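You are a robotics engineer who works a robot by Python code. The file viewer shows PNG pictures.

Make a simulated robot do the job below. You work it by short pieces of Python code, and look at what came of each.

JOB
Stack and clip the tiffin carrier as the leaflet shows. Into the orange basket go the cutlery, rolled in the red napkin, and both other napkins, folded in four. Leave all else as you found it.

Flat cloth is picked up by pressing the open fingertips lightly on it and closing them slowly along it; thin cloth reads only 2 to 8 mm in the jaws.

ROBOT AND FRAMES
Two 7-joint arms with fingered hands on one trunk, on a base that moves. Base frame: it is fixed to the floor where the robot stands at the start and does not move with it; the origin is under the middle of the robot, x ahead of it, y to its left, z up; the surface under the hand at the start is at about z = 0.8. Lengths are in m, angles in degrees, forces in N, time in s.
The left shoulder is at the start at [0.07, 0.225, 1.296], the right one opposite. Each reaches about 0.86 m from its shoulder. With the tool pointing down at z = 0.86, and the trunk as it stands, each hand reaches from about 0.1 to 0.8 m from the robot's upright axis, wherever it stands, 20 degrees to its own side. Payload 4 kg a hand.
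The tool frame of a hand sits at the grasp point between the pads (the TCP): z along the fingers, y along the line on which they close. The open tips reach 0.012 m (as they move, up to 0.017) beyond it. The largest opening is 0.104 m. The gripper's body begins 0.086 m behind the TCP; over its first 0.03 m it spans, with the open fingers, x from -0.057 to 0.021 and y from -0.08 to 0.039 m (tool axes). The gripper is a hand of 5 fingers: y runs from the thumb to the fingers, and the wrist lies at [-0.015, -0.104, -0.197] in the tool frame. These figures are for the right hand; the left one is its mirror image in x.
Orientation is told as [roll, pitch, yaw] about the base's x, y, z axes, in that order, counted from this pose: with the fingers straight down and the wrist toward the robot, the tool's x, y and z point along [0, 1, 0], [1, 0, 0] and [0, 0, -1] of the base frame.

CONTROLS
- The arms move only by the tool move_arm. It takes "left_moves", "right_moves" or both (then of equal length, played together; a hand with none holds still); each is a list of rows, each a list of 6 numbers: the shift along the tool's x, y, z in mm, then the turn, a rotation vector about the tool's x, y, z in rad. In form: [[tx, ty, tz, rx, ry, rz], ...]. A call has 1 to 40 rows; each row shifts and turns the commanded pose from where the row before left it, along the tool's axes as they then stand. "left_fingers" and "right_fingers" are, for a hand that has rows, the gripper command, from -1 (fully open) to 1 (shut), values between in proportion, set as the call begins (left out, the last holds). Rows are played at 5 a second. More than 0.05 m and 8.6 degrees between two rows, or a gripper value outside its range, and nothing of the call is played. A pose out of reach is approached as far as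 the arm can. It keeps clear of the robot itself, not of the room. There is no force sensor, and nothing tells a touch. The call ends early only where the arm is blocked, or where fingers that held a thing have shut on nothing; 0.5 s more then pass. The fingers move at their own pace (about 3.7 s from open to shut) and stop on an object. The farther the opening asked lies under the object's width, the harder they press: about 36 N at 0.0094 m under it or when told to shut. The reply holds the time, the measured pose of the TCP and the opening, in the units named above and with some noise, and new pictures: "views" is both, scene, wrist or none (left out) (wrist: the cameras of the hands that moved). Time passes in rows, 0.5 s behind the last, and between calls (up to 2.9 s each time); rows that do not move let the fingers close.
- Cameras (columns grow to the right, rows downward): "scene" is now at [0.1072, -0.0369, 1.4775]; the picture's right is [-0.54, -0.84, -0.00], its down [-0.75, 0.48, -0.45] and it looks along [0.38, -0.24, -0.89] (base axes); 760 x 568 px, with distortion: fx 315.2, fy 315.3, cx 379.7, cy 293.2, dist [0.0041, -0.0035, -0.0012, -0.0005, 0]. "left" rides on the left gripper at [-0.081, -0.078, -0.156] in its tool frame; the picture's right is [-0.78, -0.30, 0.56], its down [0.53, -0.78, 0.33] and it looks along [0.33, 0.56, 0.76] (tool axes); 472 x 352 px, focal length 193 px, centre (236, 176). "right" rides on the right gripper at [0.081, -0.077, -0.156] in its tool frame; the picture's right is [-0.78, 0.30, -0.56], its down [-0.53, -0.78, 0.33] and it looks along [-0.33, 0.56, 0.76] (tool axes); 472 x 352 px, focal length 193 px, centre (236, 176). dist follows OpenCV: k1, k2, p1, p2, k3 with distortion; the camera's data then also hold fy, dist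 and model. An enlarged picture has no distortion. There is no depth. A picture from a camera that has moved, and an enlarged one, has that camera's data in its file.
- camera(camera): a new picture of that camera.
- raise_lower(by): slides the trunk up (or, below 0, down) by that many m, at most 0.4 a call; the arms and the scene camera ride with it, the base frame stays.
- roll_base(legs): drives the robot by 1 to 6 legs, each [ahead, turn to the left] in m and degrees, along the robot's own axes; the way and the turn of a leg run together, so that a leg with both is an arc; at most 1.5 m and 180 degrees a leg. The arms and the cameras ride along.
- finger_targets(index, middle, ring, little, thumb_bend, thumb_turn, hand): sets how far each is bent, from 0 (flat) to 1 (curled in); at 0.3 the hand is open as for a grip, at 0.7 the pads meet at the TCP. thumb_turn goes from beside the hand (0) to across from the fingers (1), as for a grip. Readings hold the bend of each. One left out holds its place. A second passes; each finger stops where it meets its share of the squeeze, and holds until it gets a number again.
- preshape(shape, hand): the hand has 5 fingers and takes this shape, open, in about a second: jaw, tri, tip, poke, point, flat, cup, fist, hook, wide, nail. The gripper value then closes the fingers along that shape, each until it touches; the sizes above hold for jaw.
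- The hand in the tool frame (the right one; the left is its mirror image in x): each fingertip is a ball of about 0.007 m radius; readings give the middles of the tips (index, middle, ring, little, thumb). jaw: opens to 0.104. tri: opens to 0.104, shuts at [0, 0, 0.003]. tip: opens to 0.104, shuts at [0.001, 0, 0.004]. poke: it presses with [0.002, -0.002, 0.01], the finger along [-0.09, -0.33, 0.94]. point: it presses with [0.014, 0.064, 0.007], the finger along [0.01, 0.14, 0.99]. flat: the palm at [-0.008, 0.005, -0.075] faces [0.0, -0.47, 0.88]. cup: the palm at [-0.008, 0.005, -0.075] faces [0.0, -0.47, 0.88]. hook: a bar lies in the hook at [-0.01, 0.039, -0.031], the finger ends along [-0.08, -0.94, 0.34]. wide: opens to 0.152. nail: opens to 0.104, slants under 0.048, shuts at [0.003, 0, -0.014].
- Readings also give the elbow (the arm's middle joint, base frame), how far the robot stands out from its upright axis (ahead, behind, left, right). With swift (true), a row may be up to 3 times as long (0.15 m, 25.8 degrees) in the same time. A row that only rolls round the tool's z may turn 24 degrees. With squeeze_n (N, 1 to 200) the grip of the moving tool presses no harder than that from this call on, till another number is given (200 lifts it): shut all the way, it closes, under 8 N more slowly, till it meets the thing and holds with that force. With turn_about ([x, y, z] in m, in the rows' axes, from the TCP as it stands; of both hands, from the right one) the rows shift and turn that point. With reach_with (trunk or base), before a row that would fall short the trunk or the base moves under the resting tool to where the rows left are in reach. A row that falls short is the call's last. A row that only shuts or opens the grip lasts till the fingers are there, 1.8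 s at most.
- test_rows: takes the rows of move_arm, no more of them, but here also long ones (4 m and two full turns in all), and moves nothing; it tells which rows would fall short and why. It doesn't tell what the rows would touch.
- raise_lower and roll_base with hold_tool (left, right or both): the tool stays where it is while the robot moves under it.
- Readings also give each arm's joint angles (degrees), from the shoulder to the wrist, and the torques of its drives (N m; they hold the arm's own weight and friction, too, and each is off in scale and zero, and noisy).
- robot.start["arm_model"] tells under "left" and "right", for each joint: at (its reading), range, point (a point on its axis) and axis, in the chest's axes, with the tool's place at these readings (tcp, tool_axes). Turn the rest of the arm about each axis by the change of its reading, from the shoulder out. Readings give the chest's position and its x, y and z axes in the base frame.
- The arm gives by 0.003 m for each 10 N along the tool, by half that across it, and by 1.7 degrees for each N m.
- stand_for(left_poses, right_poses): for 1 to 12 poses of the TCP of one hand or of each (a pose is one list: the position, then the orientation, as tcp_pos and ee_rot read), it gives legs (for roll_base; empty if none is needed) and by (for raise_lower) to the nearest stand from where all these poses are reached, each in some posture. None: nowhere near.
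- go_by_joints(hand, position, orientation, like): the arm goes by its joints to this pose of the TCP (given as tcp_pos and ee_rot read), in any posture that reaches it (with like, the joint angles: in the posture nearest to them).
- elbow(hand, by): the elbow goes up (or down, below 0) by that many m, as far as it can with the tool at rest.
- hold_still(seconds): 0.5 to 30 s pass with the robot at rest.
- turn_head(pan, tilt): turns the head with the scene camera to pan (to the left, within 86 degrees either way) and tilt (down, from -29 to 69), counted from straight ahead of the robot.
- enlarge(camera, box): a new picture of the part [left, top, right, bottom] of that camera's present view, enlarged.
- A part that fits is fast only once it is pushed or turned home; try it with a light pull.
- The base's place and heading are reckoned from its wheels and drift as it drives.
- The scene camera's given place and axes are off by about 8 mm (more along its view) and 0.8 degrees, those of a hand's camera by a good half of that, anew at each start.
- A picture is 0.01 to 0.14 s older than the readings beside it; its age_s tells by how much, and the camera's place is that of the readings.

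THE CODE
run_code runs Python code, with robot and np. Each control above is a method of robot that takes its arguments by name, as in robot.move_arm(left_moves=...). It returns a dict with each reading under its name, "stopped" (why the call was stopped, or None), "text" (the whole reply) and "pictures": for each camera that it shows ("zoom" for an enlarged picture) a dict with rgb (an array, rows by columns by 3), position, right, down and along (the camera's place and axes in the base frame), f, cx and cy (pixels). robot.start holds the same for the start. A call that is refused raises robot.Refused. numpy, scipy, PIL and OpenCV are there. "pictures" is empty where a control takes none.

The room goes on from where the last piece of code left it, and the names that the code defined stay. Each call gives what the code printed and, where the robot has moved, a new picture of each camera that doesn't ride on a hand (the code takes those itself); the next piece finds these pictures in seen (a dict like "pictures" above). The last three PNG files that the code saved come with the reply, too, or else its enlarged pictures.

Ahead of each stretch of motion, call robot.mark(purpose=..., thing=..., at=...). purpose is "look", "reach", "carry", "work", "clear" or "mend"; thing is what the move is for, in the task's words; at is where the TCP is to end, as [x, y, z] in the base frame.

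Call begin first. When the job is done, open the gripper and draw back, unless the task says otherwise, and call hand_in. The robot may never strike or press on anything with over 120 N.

Request:
begin()

```text
The code runs in /workdir/runs/start0.
time: 0.0
left_tcp_pos: [0.3655, -0.0746, 0.9821]
left_ee_rot: [0.1, 0.1, 0.0]
left_width: 0.1035
left_shape: jaw
left_bend: [0.3, 0.3, 0.3, 0.3, 0.3, 0.97]
left_fingertips: [[-0.0064, 0.0584, 0.0038], [0.0112, 0.059, 0.0044], [0.0279, 0.0602, 0.0001], [0.043, 0.0571, -0.0188], [-0.0002, -0.0593, 0.0027]]
left_joint angles: [23.4, -3.4, -64.7, 118.5, -15.1, -115.0, 57.4]
left_joint torques: [9.14, -6.15, 3.11, 4.68, -0.73, 0.28, -0.04]
left_elbow: [0.208, 0.187, 0.998]
right_tcp_pos: [0.3392, -0.508, 1.0192]
right_ee_rot: [0.1, 0.0, 0.0]
right_width: 0.1037
right_shape: jaw
right_bend: [0.3, 0.3, 0.3, 0.3, 0.3, 0.97]
right_fingertips: [[0.0057, 0.0582, 0.0037], [-0.0112, 0.0588, 0.0034], [-0.0281, 0.0587, 0.0004], [-0.0428, 0.0579, -0.019], [0.0002, -0.0594, 0.0022]]
right_joint angles: [14.6, 122.7, -61.9, 121.2, 56.6, -2.1, 48.3]
right_joint torques: [3.17, 12.74, 4.64, -3.12, 0.1, 0.71, -0.19]
right_elbow: [0.038, -0.512, 1.457]
trunk travel left (down, up): [-0.791, 0.149]
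robot x, y, heading: [0.0013, -0.002, 0.0]
stands out: [0.44, 0.27, 0.31, 0.58]
chest position: [0.0001, -0.0005, 1.296]
chest axes: [[1.0, 0.0, -0.0001], [0.0, 1.0, 0.0002], [0.0001, -0.0002, 1.0]]
head pan, tilt: [-32.5, 63.2]
at 0 s; pictures: scene
```

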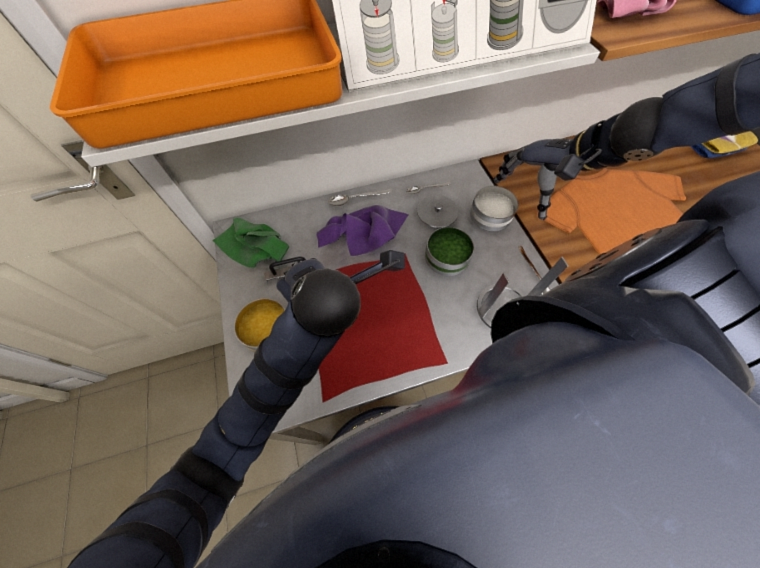

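```python
import json
print({k:v for k,v in robot.start.items() if k not in ('pictures','text')})
p=robot.start['pictures']['scene']
print({k:v for k,v in p.items() if k!='rgb'})
r=robot.enlarge(camera='scene',box=[320,0,620,100])
r=robot.enlarge(camera='scene',box=[400,160,600,340])
r=robot.enlarge(camera='scene',box=[200,170,460,410])
```

```text
{'stopped': None, 'time': 0.0, 'left_tcp_pos': [0.3655, -0.0746, 0.9821], 'left_ee_rot': [0.1, 0.1, 0.0], 'left_width': 0.1035, 'left_shape': 'jaw', 'left_bend': [0.3, 0.3, 0.3, 0.3, 0.3, 0.97], 'left_fingertips': [[-0.0064, 0.0584, 0.0038], [0.0112, 0.059, 0.0044], [0.0279, 0.0602, 0.0001], [0.043, 0.0571, -0.0188], [-0.0002, -0.0593, 0.0027]], 'left_joint angles': [23.4, -3.4, -64.7, 118.5, -15.1, -115.0, 57.4], 'left_joint torques': [9.14, -6.15, 3.11, 4.68, -0.73, 0.28, -0.04], 'left_elbow': [0.208, 0.187, 0.998], 'right_tcp_pos': [0.3392, -0.508, 1.0192], 'right_ee_rot': [0.1, 0.0, 0.0], 'right_width': 0.1037, 'right_shape': 'jaw', 'right_bend': [0.3, 0.3, 0.3, 0.3, 0.3, 0.97], 'right_fingertips': [[0.0057, 0.0582, 0.0037], [-0.0112, 0.0588, 0.0034], [-0.0281, 0.0587, 0.0004], [-0.0428, 0.0579, -0.019], [0.0002, -0.0594, 0.0022]], 'right_joint angles': [14.6, 122.7, -61.9, 121.2, 56.6, -2.1, 48.3], 'right_joint torques': [3.17, 12.74, 4.64, -3.12, 0.1, 0.71, -0.19], 'right_elbow': [0.038, -0.512, 1.457], 'trunk travel left (down, up)': [-0.791, 0.149], 'robot x, y, heading': [0.0013, -0.002, 0.0], 'stands out': [0.44, 0.27, 0.31, 0.58], 'chest position': [0.0001, -0.0005, 1.296], 'chest axes': [[1.0, 0.0, -0.0001], [0.0, 1.0, 0.0002], [0.0001, -0.0002, 1.0]], 'head pan, tilt': [-32.5, 63.2], 'arm_model': {'left': {'at': [23.4, -3.43, -64.66, 118.54, -15.13, -114.98, 57.37], 'range': [[-66.0, 170.0], [-23.0, 147.0], [-147.0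, 147.0], [2.0, 144.0], [-164.0, 164.0], [-115.0, 115.0], [-172.0, 172.0]], 'point': [[0.0699, 0.1553, 0.0], [0.0699, 0.2253, 0.0], [0.1091, 0.2194, -0.0907], [0.2081, 0.1874, -0.2979], [0.2322, 0.102, -0.2493], [0.261, -0.059, -0.1163], [0.2941, -0.059, -0.1603]], 'axis': [[0.0, -1.0, 0.0002], [0.9177, 0.0001, 0.3972], [-0.3965, 0.0601, 0.9161], [-0.8396, -0.4274, -0.3353], [-0.1368, 0.7637, -0.6309], [-0.6733, -0.5388, -0.5063], [-0.6009, -0.0002, 0.7993]], 'slides': [False, False, False, False, False, False, False], 'tcp': [0.3652, -0.0739, -0.3137], 'tool_axes': [[0.0002, 1.0, 0.0004], [1.0, -0.0002, -0.0011], [-0.0011, 0.0004, -1.0]]}, 'right': {'at': [14.61, 122.73, -61.86, 121.22, 56.61, -2.14, 48.25], 'range': [[-66.0, 170.0], [-23.0, 147.0], [-147.0, 147.0], [2.0, 144.0], [-164.0, 164.0], [-115.0, 115.0], [-172.0, 172.0]], 'point': [[0.0699, -0.1547, 0.0001], [0.0699, -0.2247, 0.0001], [0.0564, -0.308, 0.0519], [0.0377, -0.5118, 0.1609], [0.1037, -0.5283, 0.0859], [0.2346, -0.5224, -0.0792], [0.2677, -0.5224, -0.1231]], 'axis': [[0.0, -1.0, 0.0002], [-0.9676, -0.0001, -0.2523], [-0.1364, -0.8411, 0.5235], [0.7531, 0.2552, 0.6063], [0.6211, 0.0281, -0.7832], [0.5955, -0.6666, 0.4484], [0.6016, 0.0002, -0.7988]], 'slides': [False, False, False, False, False, False, False], 'tcp': [0.339, -0.5073, -0.2764], 'tool_axes': [[0.0007, 1.0, 0.0007], [1.0, -0.0007, -0.0003], [-0.0003, 0.0007, -1.0]]}}}
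{'position': array([ 0.1072, -0.0369,  1.4775]), 'right': array([-5.375e-01, -8.433e-01, -1.000e-04]), 'down': array([-0.7526,  0.4798, -0.451 ]), 'along': array([ 0.3803, -0.2423, -0.8925]), 'f': 315.2, 'cx': 379.7, 'cy': 293.2, 'fy': 315.3, 'dist': array([ 0.0041, -0.0035, -0.0012, -0.0005,  0.    ]), 'model': 'radial', 'age_s': 0.114}
at 0 s; pictures: 002_zoom.png, 003_zoom.png, 004_zoom.png
```

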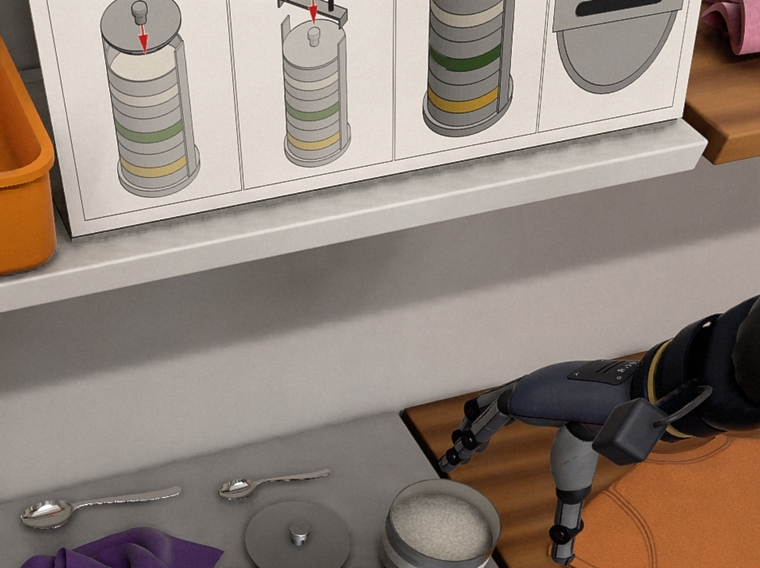

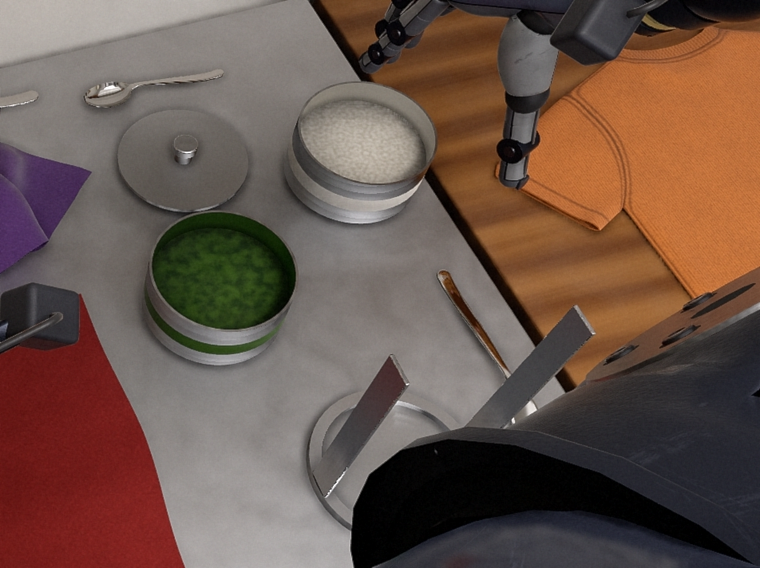

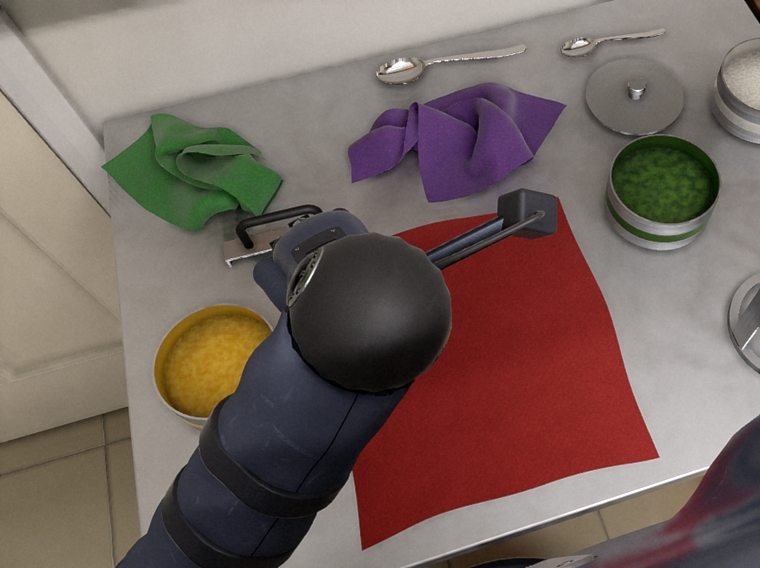

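```python
from PIL import Image
import cv2
P0=robot.start['pictures']['scene']
robot.mark(purpose='look',thing='leaflet',at=[0.3655,-0.0746,0.9821])
r=robot.turn_head(pan=-35,tilt=30)
print(r['text'])
P1=r['pictures']['scene']
print({k:v for k,v in P1.items() if k!='rgb'})
```

```text
time: 1.4
left_tcp_pos: [0.3654, -0.0746, 0.9821]
left_ee_rot: [0.1, 0.1, 0.0]
left_width: 0.1035
left_shape: jaw
left_bend: [0.3, 0.3, 0.3, 0.3, 0.3, 0.97]
left_fingertips: [[-0.0064, 0.0584, 0.0038], [0.0112, 0.059, 0.0044], [0.0279, 0.0602, 0.0001], [0.043, 0.0571, -0.0188], [-0.0002, -0.0593, 0.0027]]
left_joint angles: [23.4, -3.4, -64.7, 118.5, -15.1, -115.0, 57.4]
left_joint torques: [9.18, -6.11, 3.07, 4.54, -0.72, 0.31, -0.05]
left_elbow: [0.208, 0.187, 0.998]
right_tcp_pos: [0.3392, -0.508, 1.0192]
right_ee_rot: [0.1, 0.0, 0.0]
right_width: 0.1037
right_shape: jaw
right_bend: [0.3, 0.3, 0.3, 0.3, 0.3, 0.97]
right_fingertips: [[0.0057, 0.0582, 0.0037], [-0.0112, 0.0588, 0.0034], [-0.0281, 0.0587, 0.0004], [-0.0428, 0.0579, -0.019], [0.0002, -0.0594, 0.0022]]
right_joint angles: [14.6, 122.7, -61.9, 121.2, 56.6, -2.1, 48.3]
right_joint torques: [3.37, 12.74, 5.23, -2.87, 0.15, 0.54, -0.04]
right_elbow: [0.038, -0.512, 1.457]
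trunk travel left (down, up): [-0.791, 0.149]
robot x, y, heading: [0.0013, -0.002, 0.0]
stands out: [0.44, 0.27, 0.31, 0.58]
chest position: [0.0001, -0.0005, 1.296]
chest axes: [[1.0, 0.0, -0.0001], [0.0, 1.0, 0.0003], [0.0001, -0.0003, 1.0]]
head pan, tilt: [-35.1, 30.1]
{'position': array([ 0.1316, -0.0577,  1.5272]), 'right': array([-5.747e-01, -8.184e-01, -1.000e-04]), 'down': array([-0.4104,  0.2884, -0.8651]), 'along': array([ 0.708 , -0.4971, -0.5016]), 'f': 315.2, 'cx': 379.7, 'cy': 293.2, 'fy': 315.3, 'dist': array([ 0.0041, -0.0035, -0.0012, -0.0005,  0.    ]), 'model': 'radial', 'age_s': 0.105}
at 1 s; pictures: scene
```

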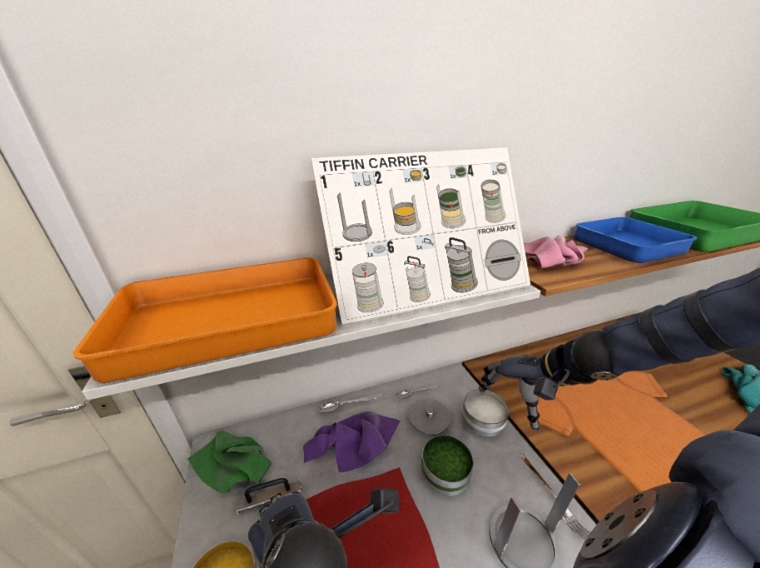

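```python
r=robot.enlarge(camera='scene',box=[305,140,535,330])
r=robot.enlarge(camera='scene',box=[330,225,450,320])
r=robot.enlarge(camera='scene',box=[425,215,545,305])
```

```text
at 1 s; pictures: 007_zoom.png, 008_zoom.png, 009_zoom.png
```

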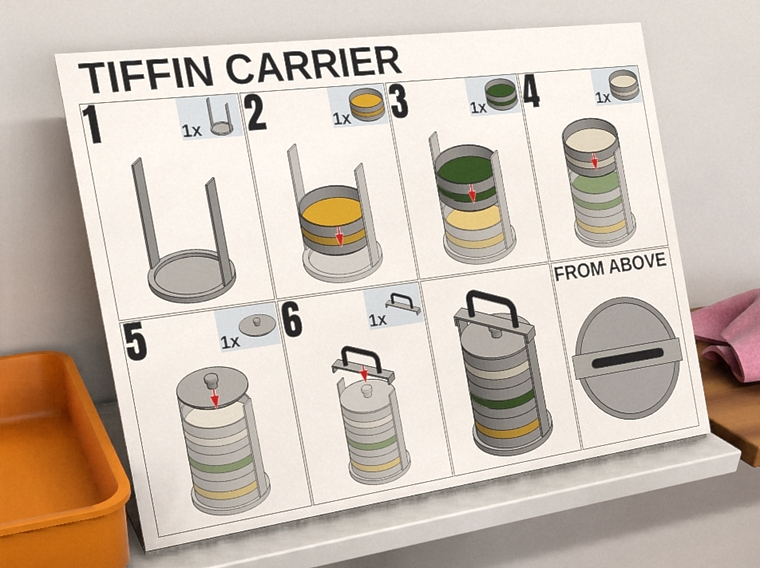

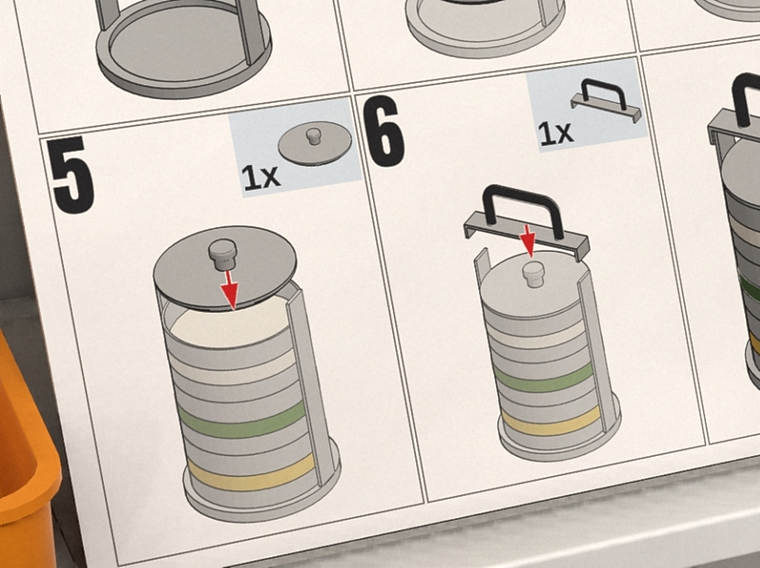

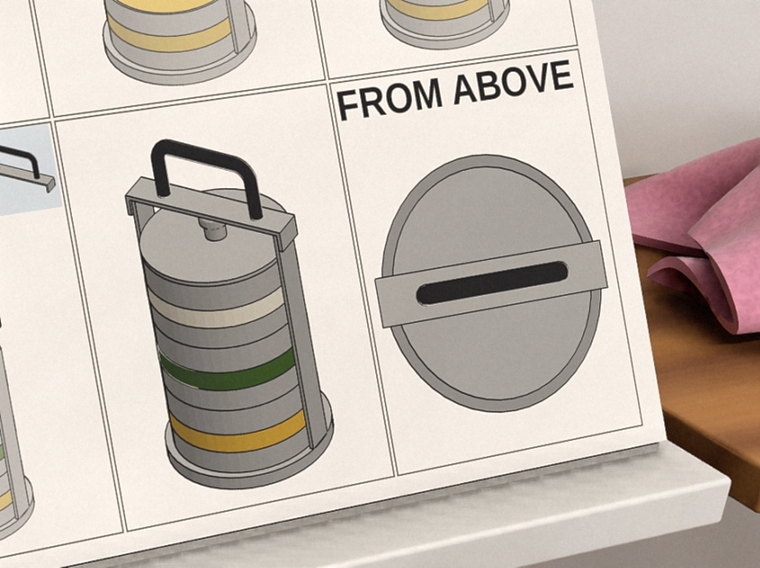

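```python
r=robot.enlarge(camera='scene',box=[315,160,435,250]); 
r=robot.enlarge(camera='scene',box=[215,455,335,545]); Zh1=r['pictures']['zoom']
r=robot.enlarge(camera='scene',box=[460,440,630,568]); Zf1=r['pictures']['zoom']
print({k:v for k,v in Zf1.items() if k!='rgb'}, Zf1['rgb'].shape)
```

```text
{'position': array([ 0.1316, -0.0577,  1.5272]), 'right': array([-5.747e-01, -8.184e-01, -1.000e-04]), 'down': array([-0.4104,  0.2884, -0.8651]), 'along': array([ 0.708 , -0.4971, -0.5016]), 'f': 1384.8, 'cx': -349.1, 'cy': -645.6, 'age_s': 0.105} (568, 760, 3)
at 1 s; pictures: 010_zoom.png, 011_zoom.png, 012_zoom.png
```

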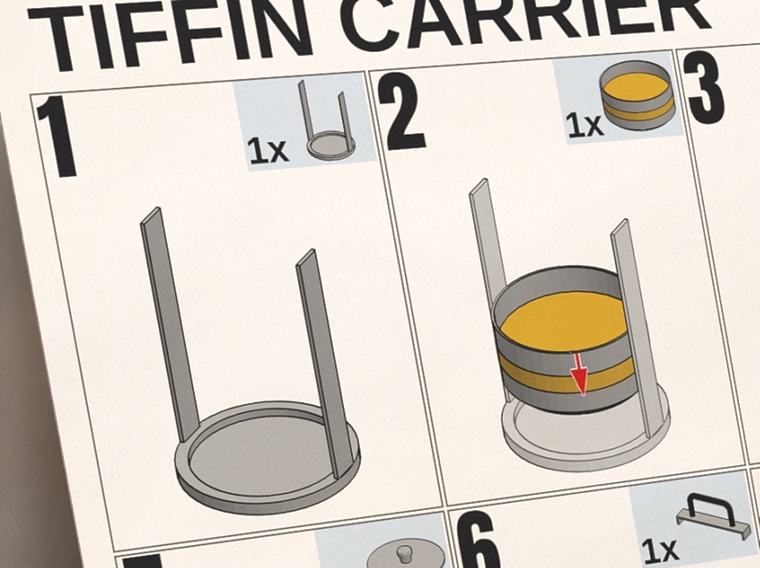

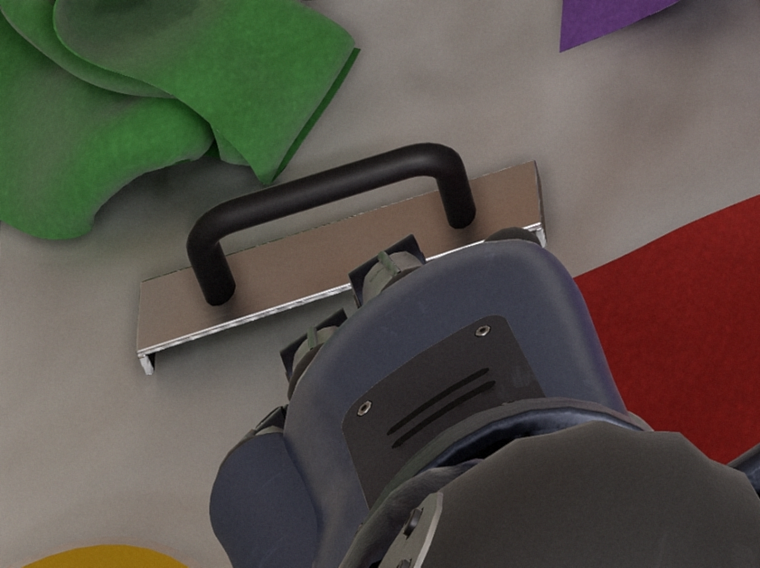

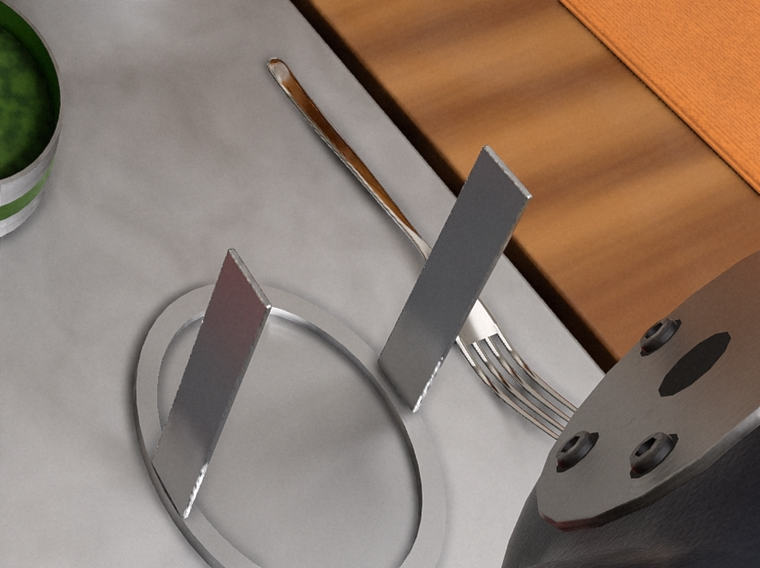

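```python
from scipy.spatial.transform import Rotation as Rot
def ray(P,u,v):
    f=P['f']; fy=P.get('fy',f)
    if P.get('dist') is not None:
        K=np.array([[f,0,P['cx']],[0,fy,P['cy']],[0,0,1]])
        x,y=cv2.undistortPoints(np.array([[[u,v]]],float),K,np.array(P['dist']))[0,0]
    else:
        x=(u-P['cx'])/f; y=(v-P['cy'])/fy
    d=np.array(P['right'])*x+np.array(P['down'])*y+np.array(P['along'])
    return np.array(P['position']),d/np.linalg.norm(d)
def onz(P,u,v,z):
    o,d=ray(P,u,v); return o+d*(z-o[2])/d[2]
def proj(P,X):
    X=np.atleast_2d(np.array(X,float))-np.array(P['position'])
    c=np.stack([X@P['right'],X@P['down'],X@P['along']],1)
    f=P['f']; fy=P.get('fy',f)
    K=np.array([[f,0,P['cx']],[0,fy,P['cy']],[0,0,1]])
    dist=np.array(P['dist']) if P.get('dist') is not None else np.zeros(5)
    uv,_=cv2.projectPoints(c,np.zeros(3),np.zeros(3),K,dist)
    return uv[:,0]
def tri(*obs):
    A=np.zeros((3,3));b=np.zeros(3)
    for P,u,v in obs:
        o,d=ray(P,u,v); M=np.eye(3)-np.outer(d,d); A+=M;b+=M@o
    X=np.linalg.solve(A,b)
    res=[np.linalg.norm(np.cross(X-ray(*ob)[0],ray(*ob)[1])) for ob in obs]
    return X,np.round(res,4)
def save(img,name,s=1):
    im=Image.fromarray(np.asarray(img).astype(np.uint8))
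    if s!=1: im=im.resize((int(im.width*s),int(im.height*s)),Image.LANCZOS)
    im.save(name)
L0=robot.camera(camera='left')['pictures']['left']
R0=robot.camera(camera='right')['pictures']['right']
save(L0['rgb'],'l0.png',2); save(R0['rgb'],'r0.png',2)
np.set_printoptions(precision=4,suppress=True)
for n,uv in dict(tbl_fl=(213,221),tbl_fr=(479,158),tbl_nl=(235,440),tbl_n=(465,370),tbl_r=(550,270),red1=(323,401),red2=(447,364),red3=(405,253)).items():
    print(n,onz(P0,*uv,0.8))
for P in (L0,R0): print({k:v for k,v in P.items() if k!='rgb'})
```

```text
tbl_fl [0.8242 0.0431 0.8   ]
tbl_fr [ 0.6235 -0.7273  0.8   ]
tbl_nl [0.2769 0.1892 0.8   ]
tbl_n [ 0.1418 -0.2759  0.8   ]
tbl_r [ 0.2215 -0.6146  0.8   ]
red1 [0.2493 0.0107 0.8   ]
red2 [ 0.1729 -0.2514  0.8   ]
red3 [ 0.4586 -0.338   0.8   ]
{'position': array([ 0.2882, -0.1565,  1.1373]), 'right': array([-0.2984, -0.7755, -0.5563]), 'down': array([-0.7771,  0.5359, -0.3303]), 'along': array([ 0.5543,  0.3337, -0.7625]), 'f': 193.1, 'cx': 236.0, 'cy': 176.0, 'age_s': 0.115}
{'position': array([ 0.2625, -0.4258,  1.1746]), 'right': array([ 0.2956, -0.7769,  0.556 ]), 'down': array([-0.7783, -0.5334, -0.3314]), 'along': array([ 0.554 , -0.3348, -0.7622]), 'f': 193.1, 'cx': 236.0, 'cy': 176.0, 'age_s': 0.126}
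at 1 s; pictures: l0.png, r0.png
```

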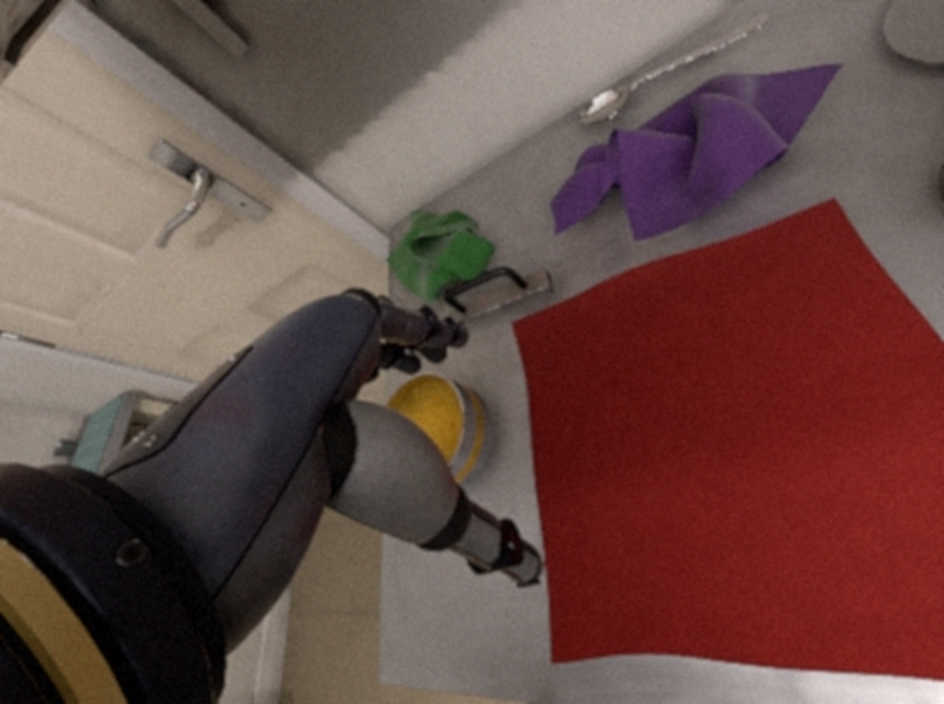

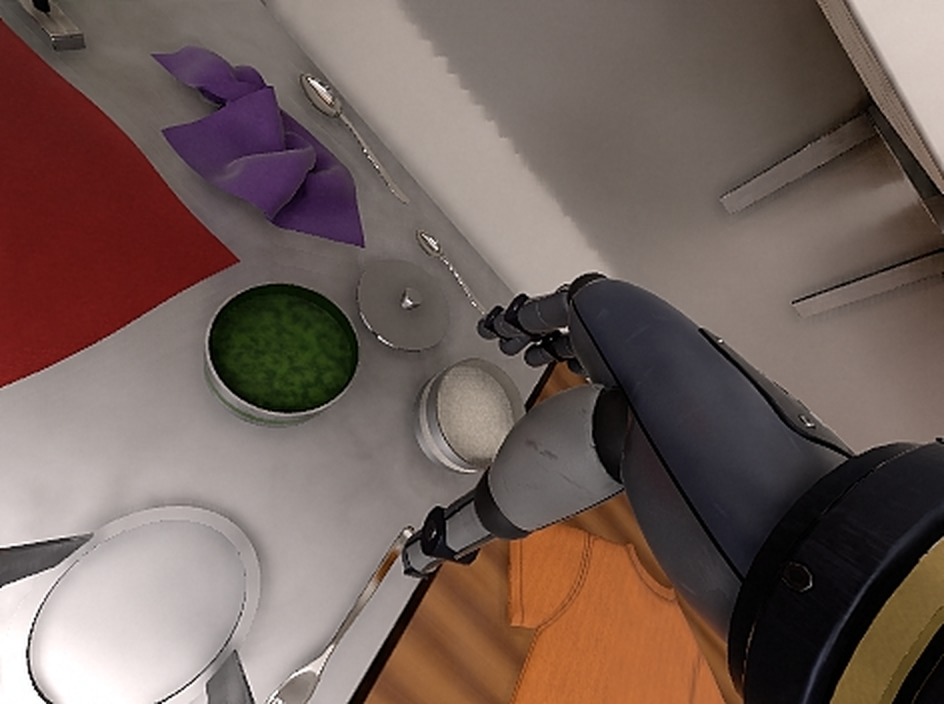

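```python
def zoom(cam,box):
    return robot.enlarge(camera=cam,box=[int(b) for b in box])['pictures']['zoom']
print('red far right',tri((P0,405,253),(L0,417,99.5),(R0,119.5,130),(P1,400,468)))
print('purple right',tri((P0,408.5,214),(L0,420,32),(R0,181.5,123),(P1,400,421)))
print('purple near',tri((P0,352,256),(L0,317.5,120),(R0,81,64.5),(P1,338,472)))
print('red near left',tri((P0,323,401),(L0,276,331)))
print('shelf L',tri((P0,82,156),(P1,82,391)))
print('shelf R',tri((P0,600,52),(P1,541,291)))
print('basket FL',tri((P0,52,108),(P1,75,355)))
print('basket FR',tri((P0,342,62),(P1,336,305)))
ZR1=zoom('right',[0,220,176,352]); ZR2=zoom('right',[80,90,280,240]); 
Zs=zoom('scene',[400,385,540,500])
```

```text
red far right (array([ 0.4554, -0.3343,  0.812 ]), array([0.0029, 0.0063, 0.006 , 0.0072]))
purple right (array([ 0.5544, -0.4133,  0.813 ]), array([0.0032, 0.0058, 0.0053, 0.0065]))
purple near (array([ 0.5248, -0.2154,  0.8141]), array([0.0081, 0.0055, 0.0075, 0.0044]))
red near left (array([0.2487, 0.0114, 0.8151]), array([0.0032, 0.0032]))
shelf L (array([0.7143, 0.1335, 1.1277]), array([0.002, 0.002]))
shelf R (array([ 0.4454, -0.7426,  1.1556]), array([0.0028, 0.0028]))
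basket FL (array([0.6852, 0.1084, 1.2132]), array([0.0025, 0.0025]))
basket FR (array([ 0.6465, -0.3052,  1.1716]), array([0.001, 0.001]))
at 1 s; pictures: 015_zoom.png, 016_zoom.png, 017_zoom.png
```

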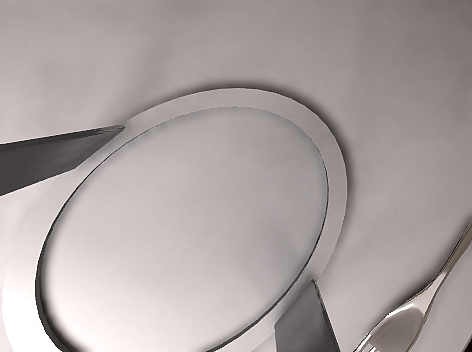

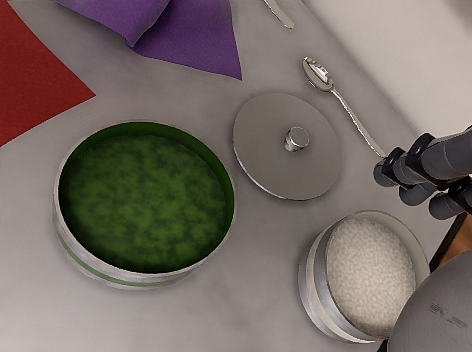

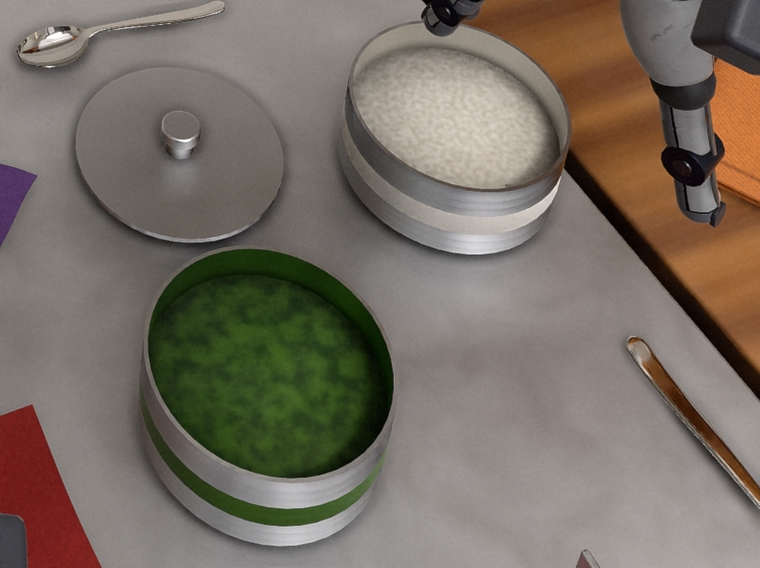

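```python
def hires(cam,box,s=3):
    """tile enlargements to one undistorted picture"""
    W,H=(760,568) if cam=='scene' else (472,352)
    tw,th=W/s,H/s
    x0,y0,x1,y1=box
    tiles=[]
    nx=int(np.ceil((x1-x0-4)/(tw-4))); ny=int(np.ceil((y1-y0-4)/(th-4)))
    for j in range(max(ny,1)):
        for i in range(max(nx,1)):
            l=min(x0+i*(tw-4),W-tw); t=min(y0+j*(th-4),H-th)
            tiles.append(robot.enlarge(camera=cam,box=[int(round(l)),int(round(t)),int(round(l+tw)),int(round(t+th))])['pictures']['zoom'])
    T=tiles[0]; f=T['f']
    W2=int((x1-x0)*s); H2=int((y1-y0)*s)
    out=np.zeros((H2,W2,3),np.uint8)
    cx,cy=T['cx'],T['cy']
    for t in tiles:
        k=f/t['f']
        M=np.array([[k,0,cx-k*t['cx']],[0,k,cy-k*t['cy']]])
        w=cv2.warpAffine(t['rgb'],M,(W2,H2),flags=cv2.INTER_LINEAR)
        m=cv2.warpAffine(np.full(t['rgb'].shape[:2],255,np.uint8),M,(W2,H2),flags=cv2.INTER_LINEAR)==255
        out[m]=w[m]
    Q={k:v for k,v in T.items() if k!='rgb'}; Q['rgb']=out
    return Q
H1=hires('scene',[60,140,640,568],3)
HL0=hires('left',[120,0,472,352],3)
HR0=hires('right',[0,0,320,352],3)
robot.mark(purpose='look',thing='table',at=[0.3655,-0.0746,0.9821])
r=robot.turn_head(pan=-20,tilt=58)
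P2=r['pictures']['scene']
H2=hires('scene',[200,100,700,470],3)
save(H2['rgb'],'h2.png'); save(HL0['rgb'],'hl0.png'); save(HR0['rgb'],'hr0.png')
print(r['time'])
```

```text
2.7
at 3 s; pictures: scene, h2.png, hl0.png, hr0.png
```

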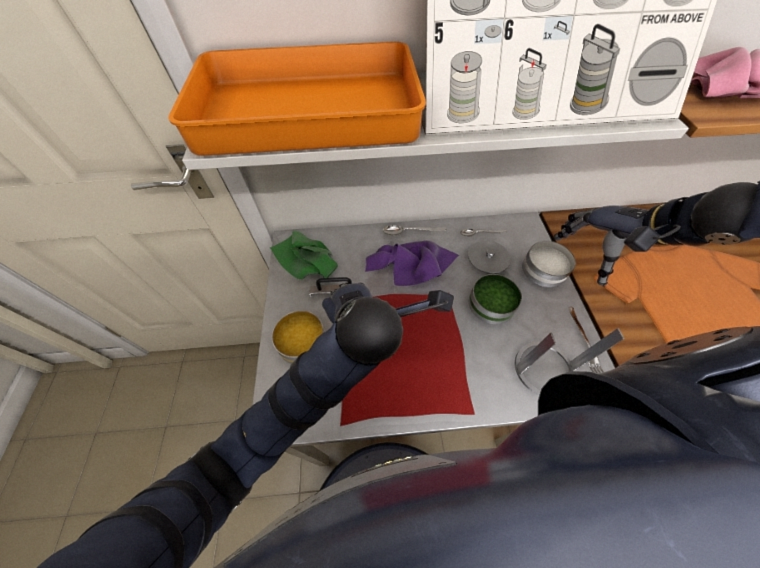

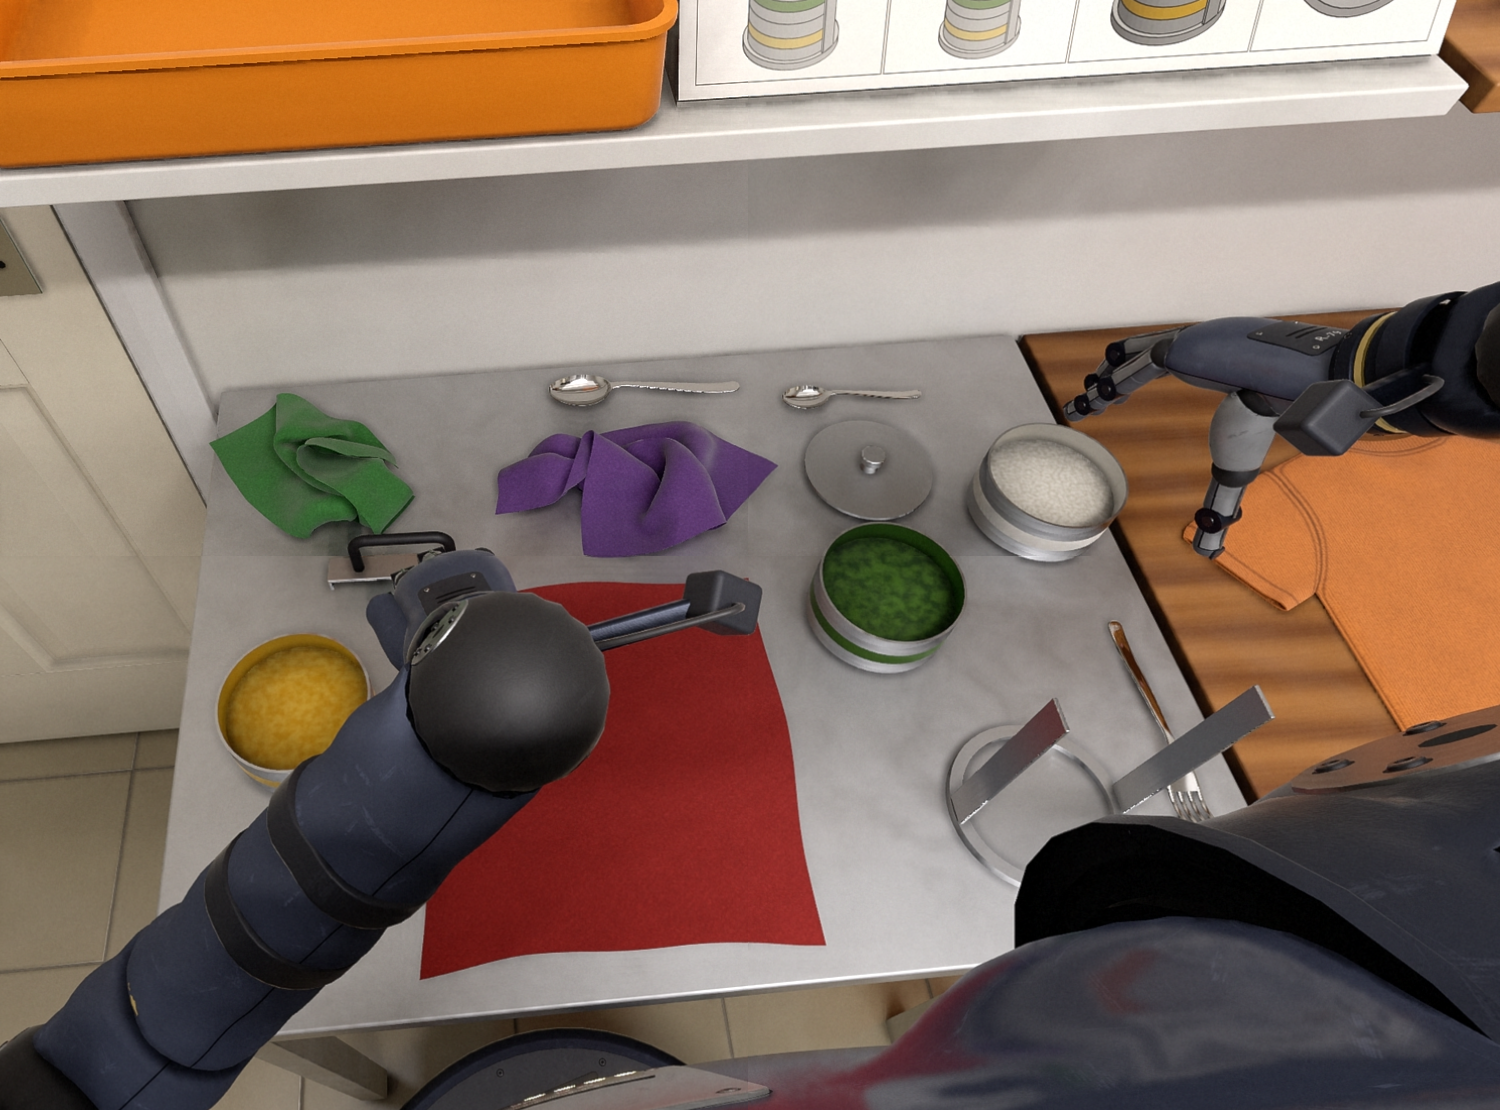

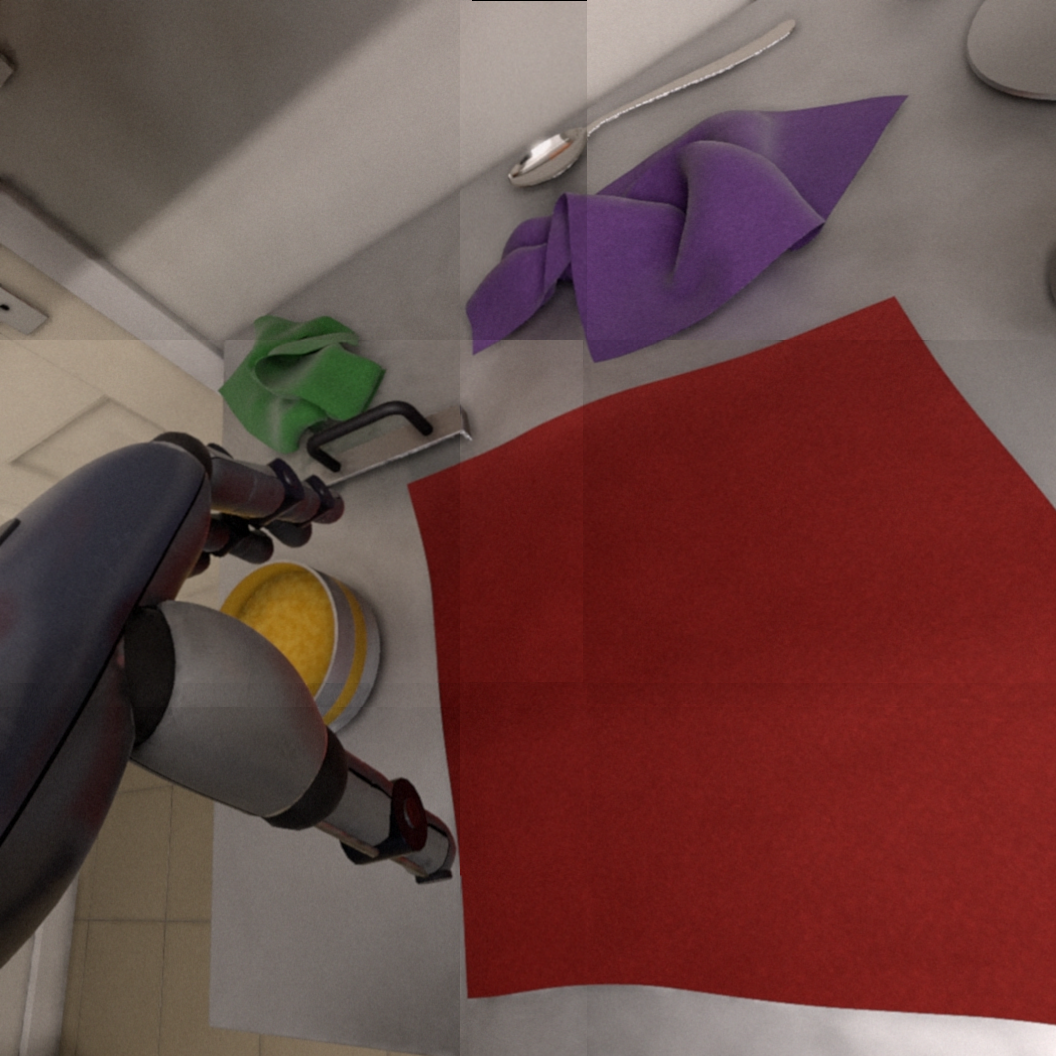

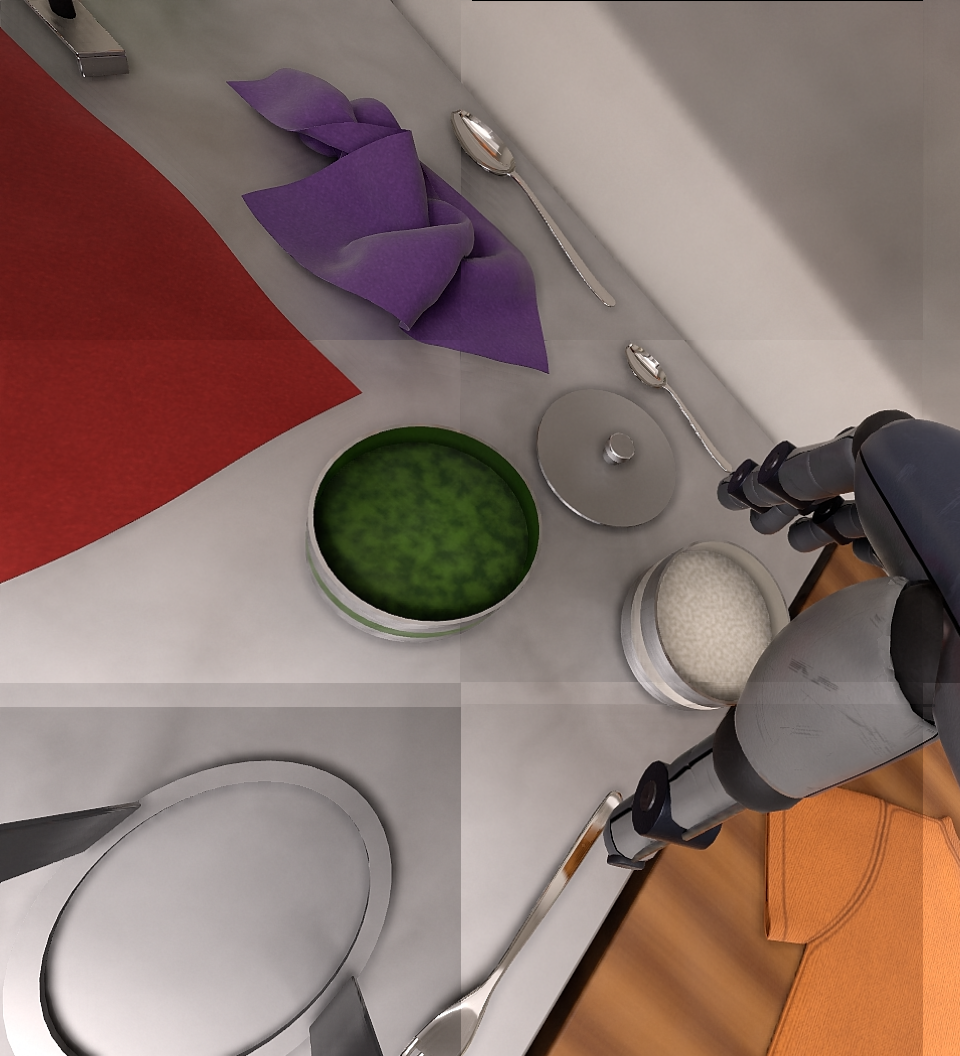

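```python
save(H1['rgb'],'h1.png')
H2b=hires('scene',[160,20,700,200],3)
save(H2b['rgb'],'h2b.png')
```

```text
at 3 s; pictures: h1.png, h2b.png
```

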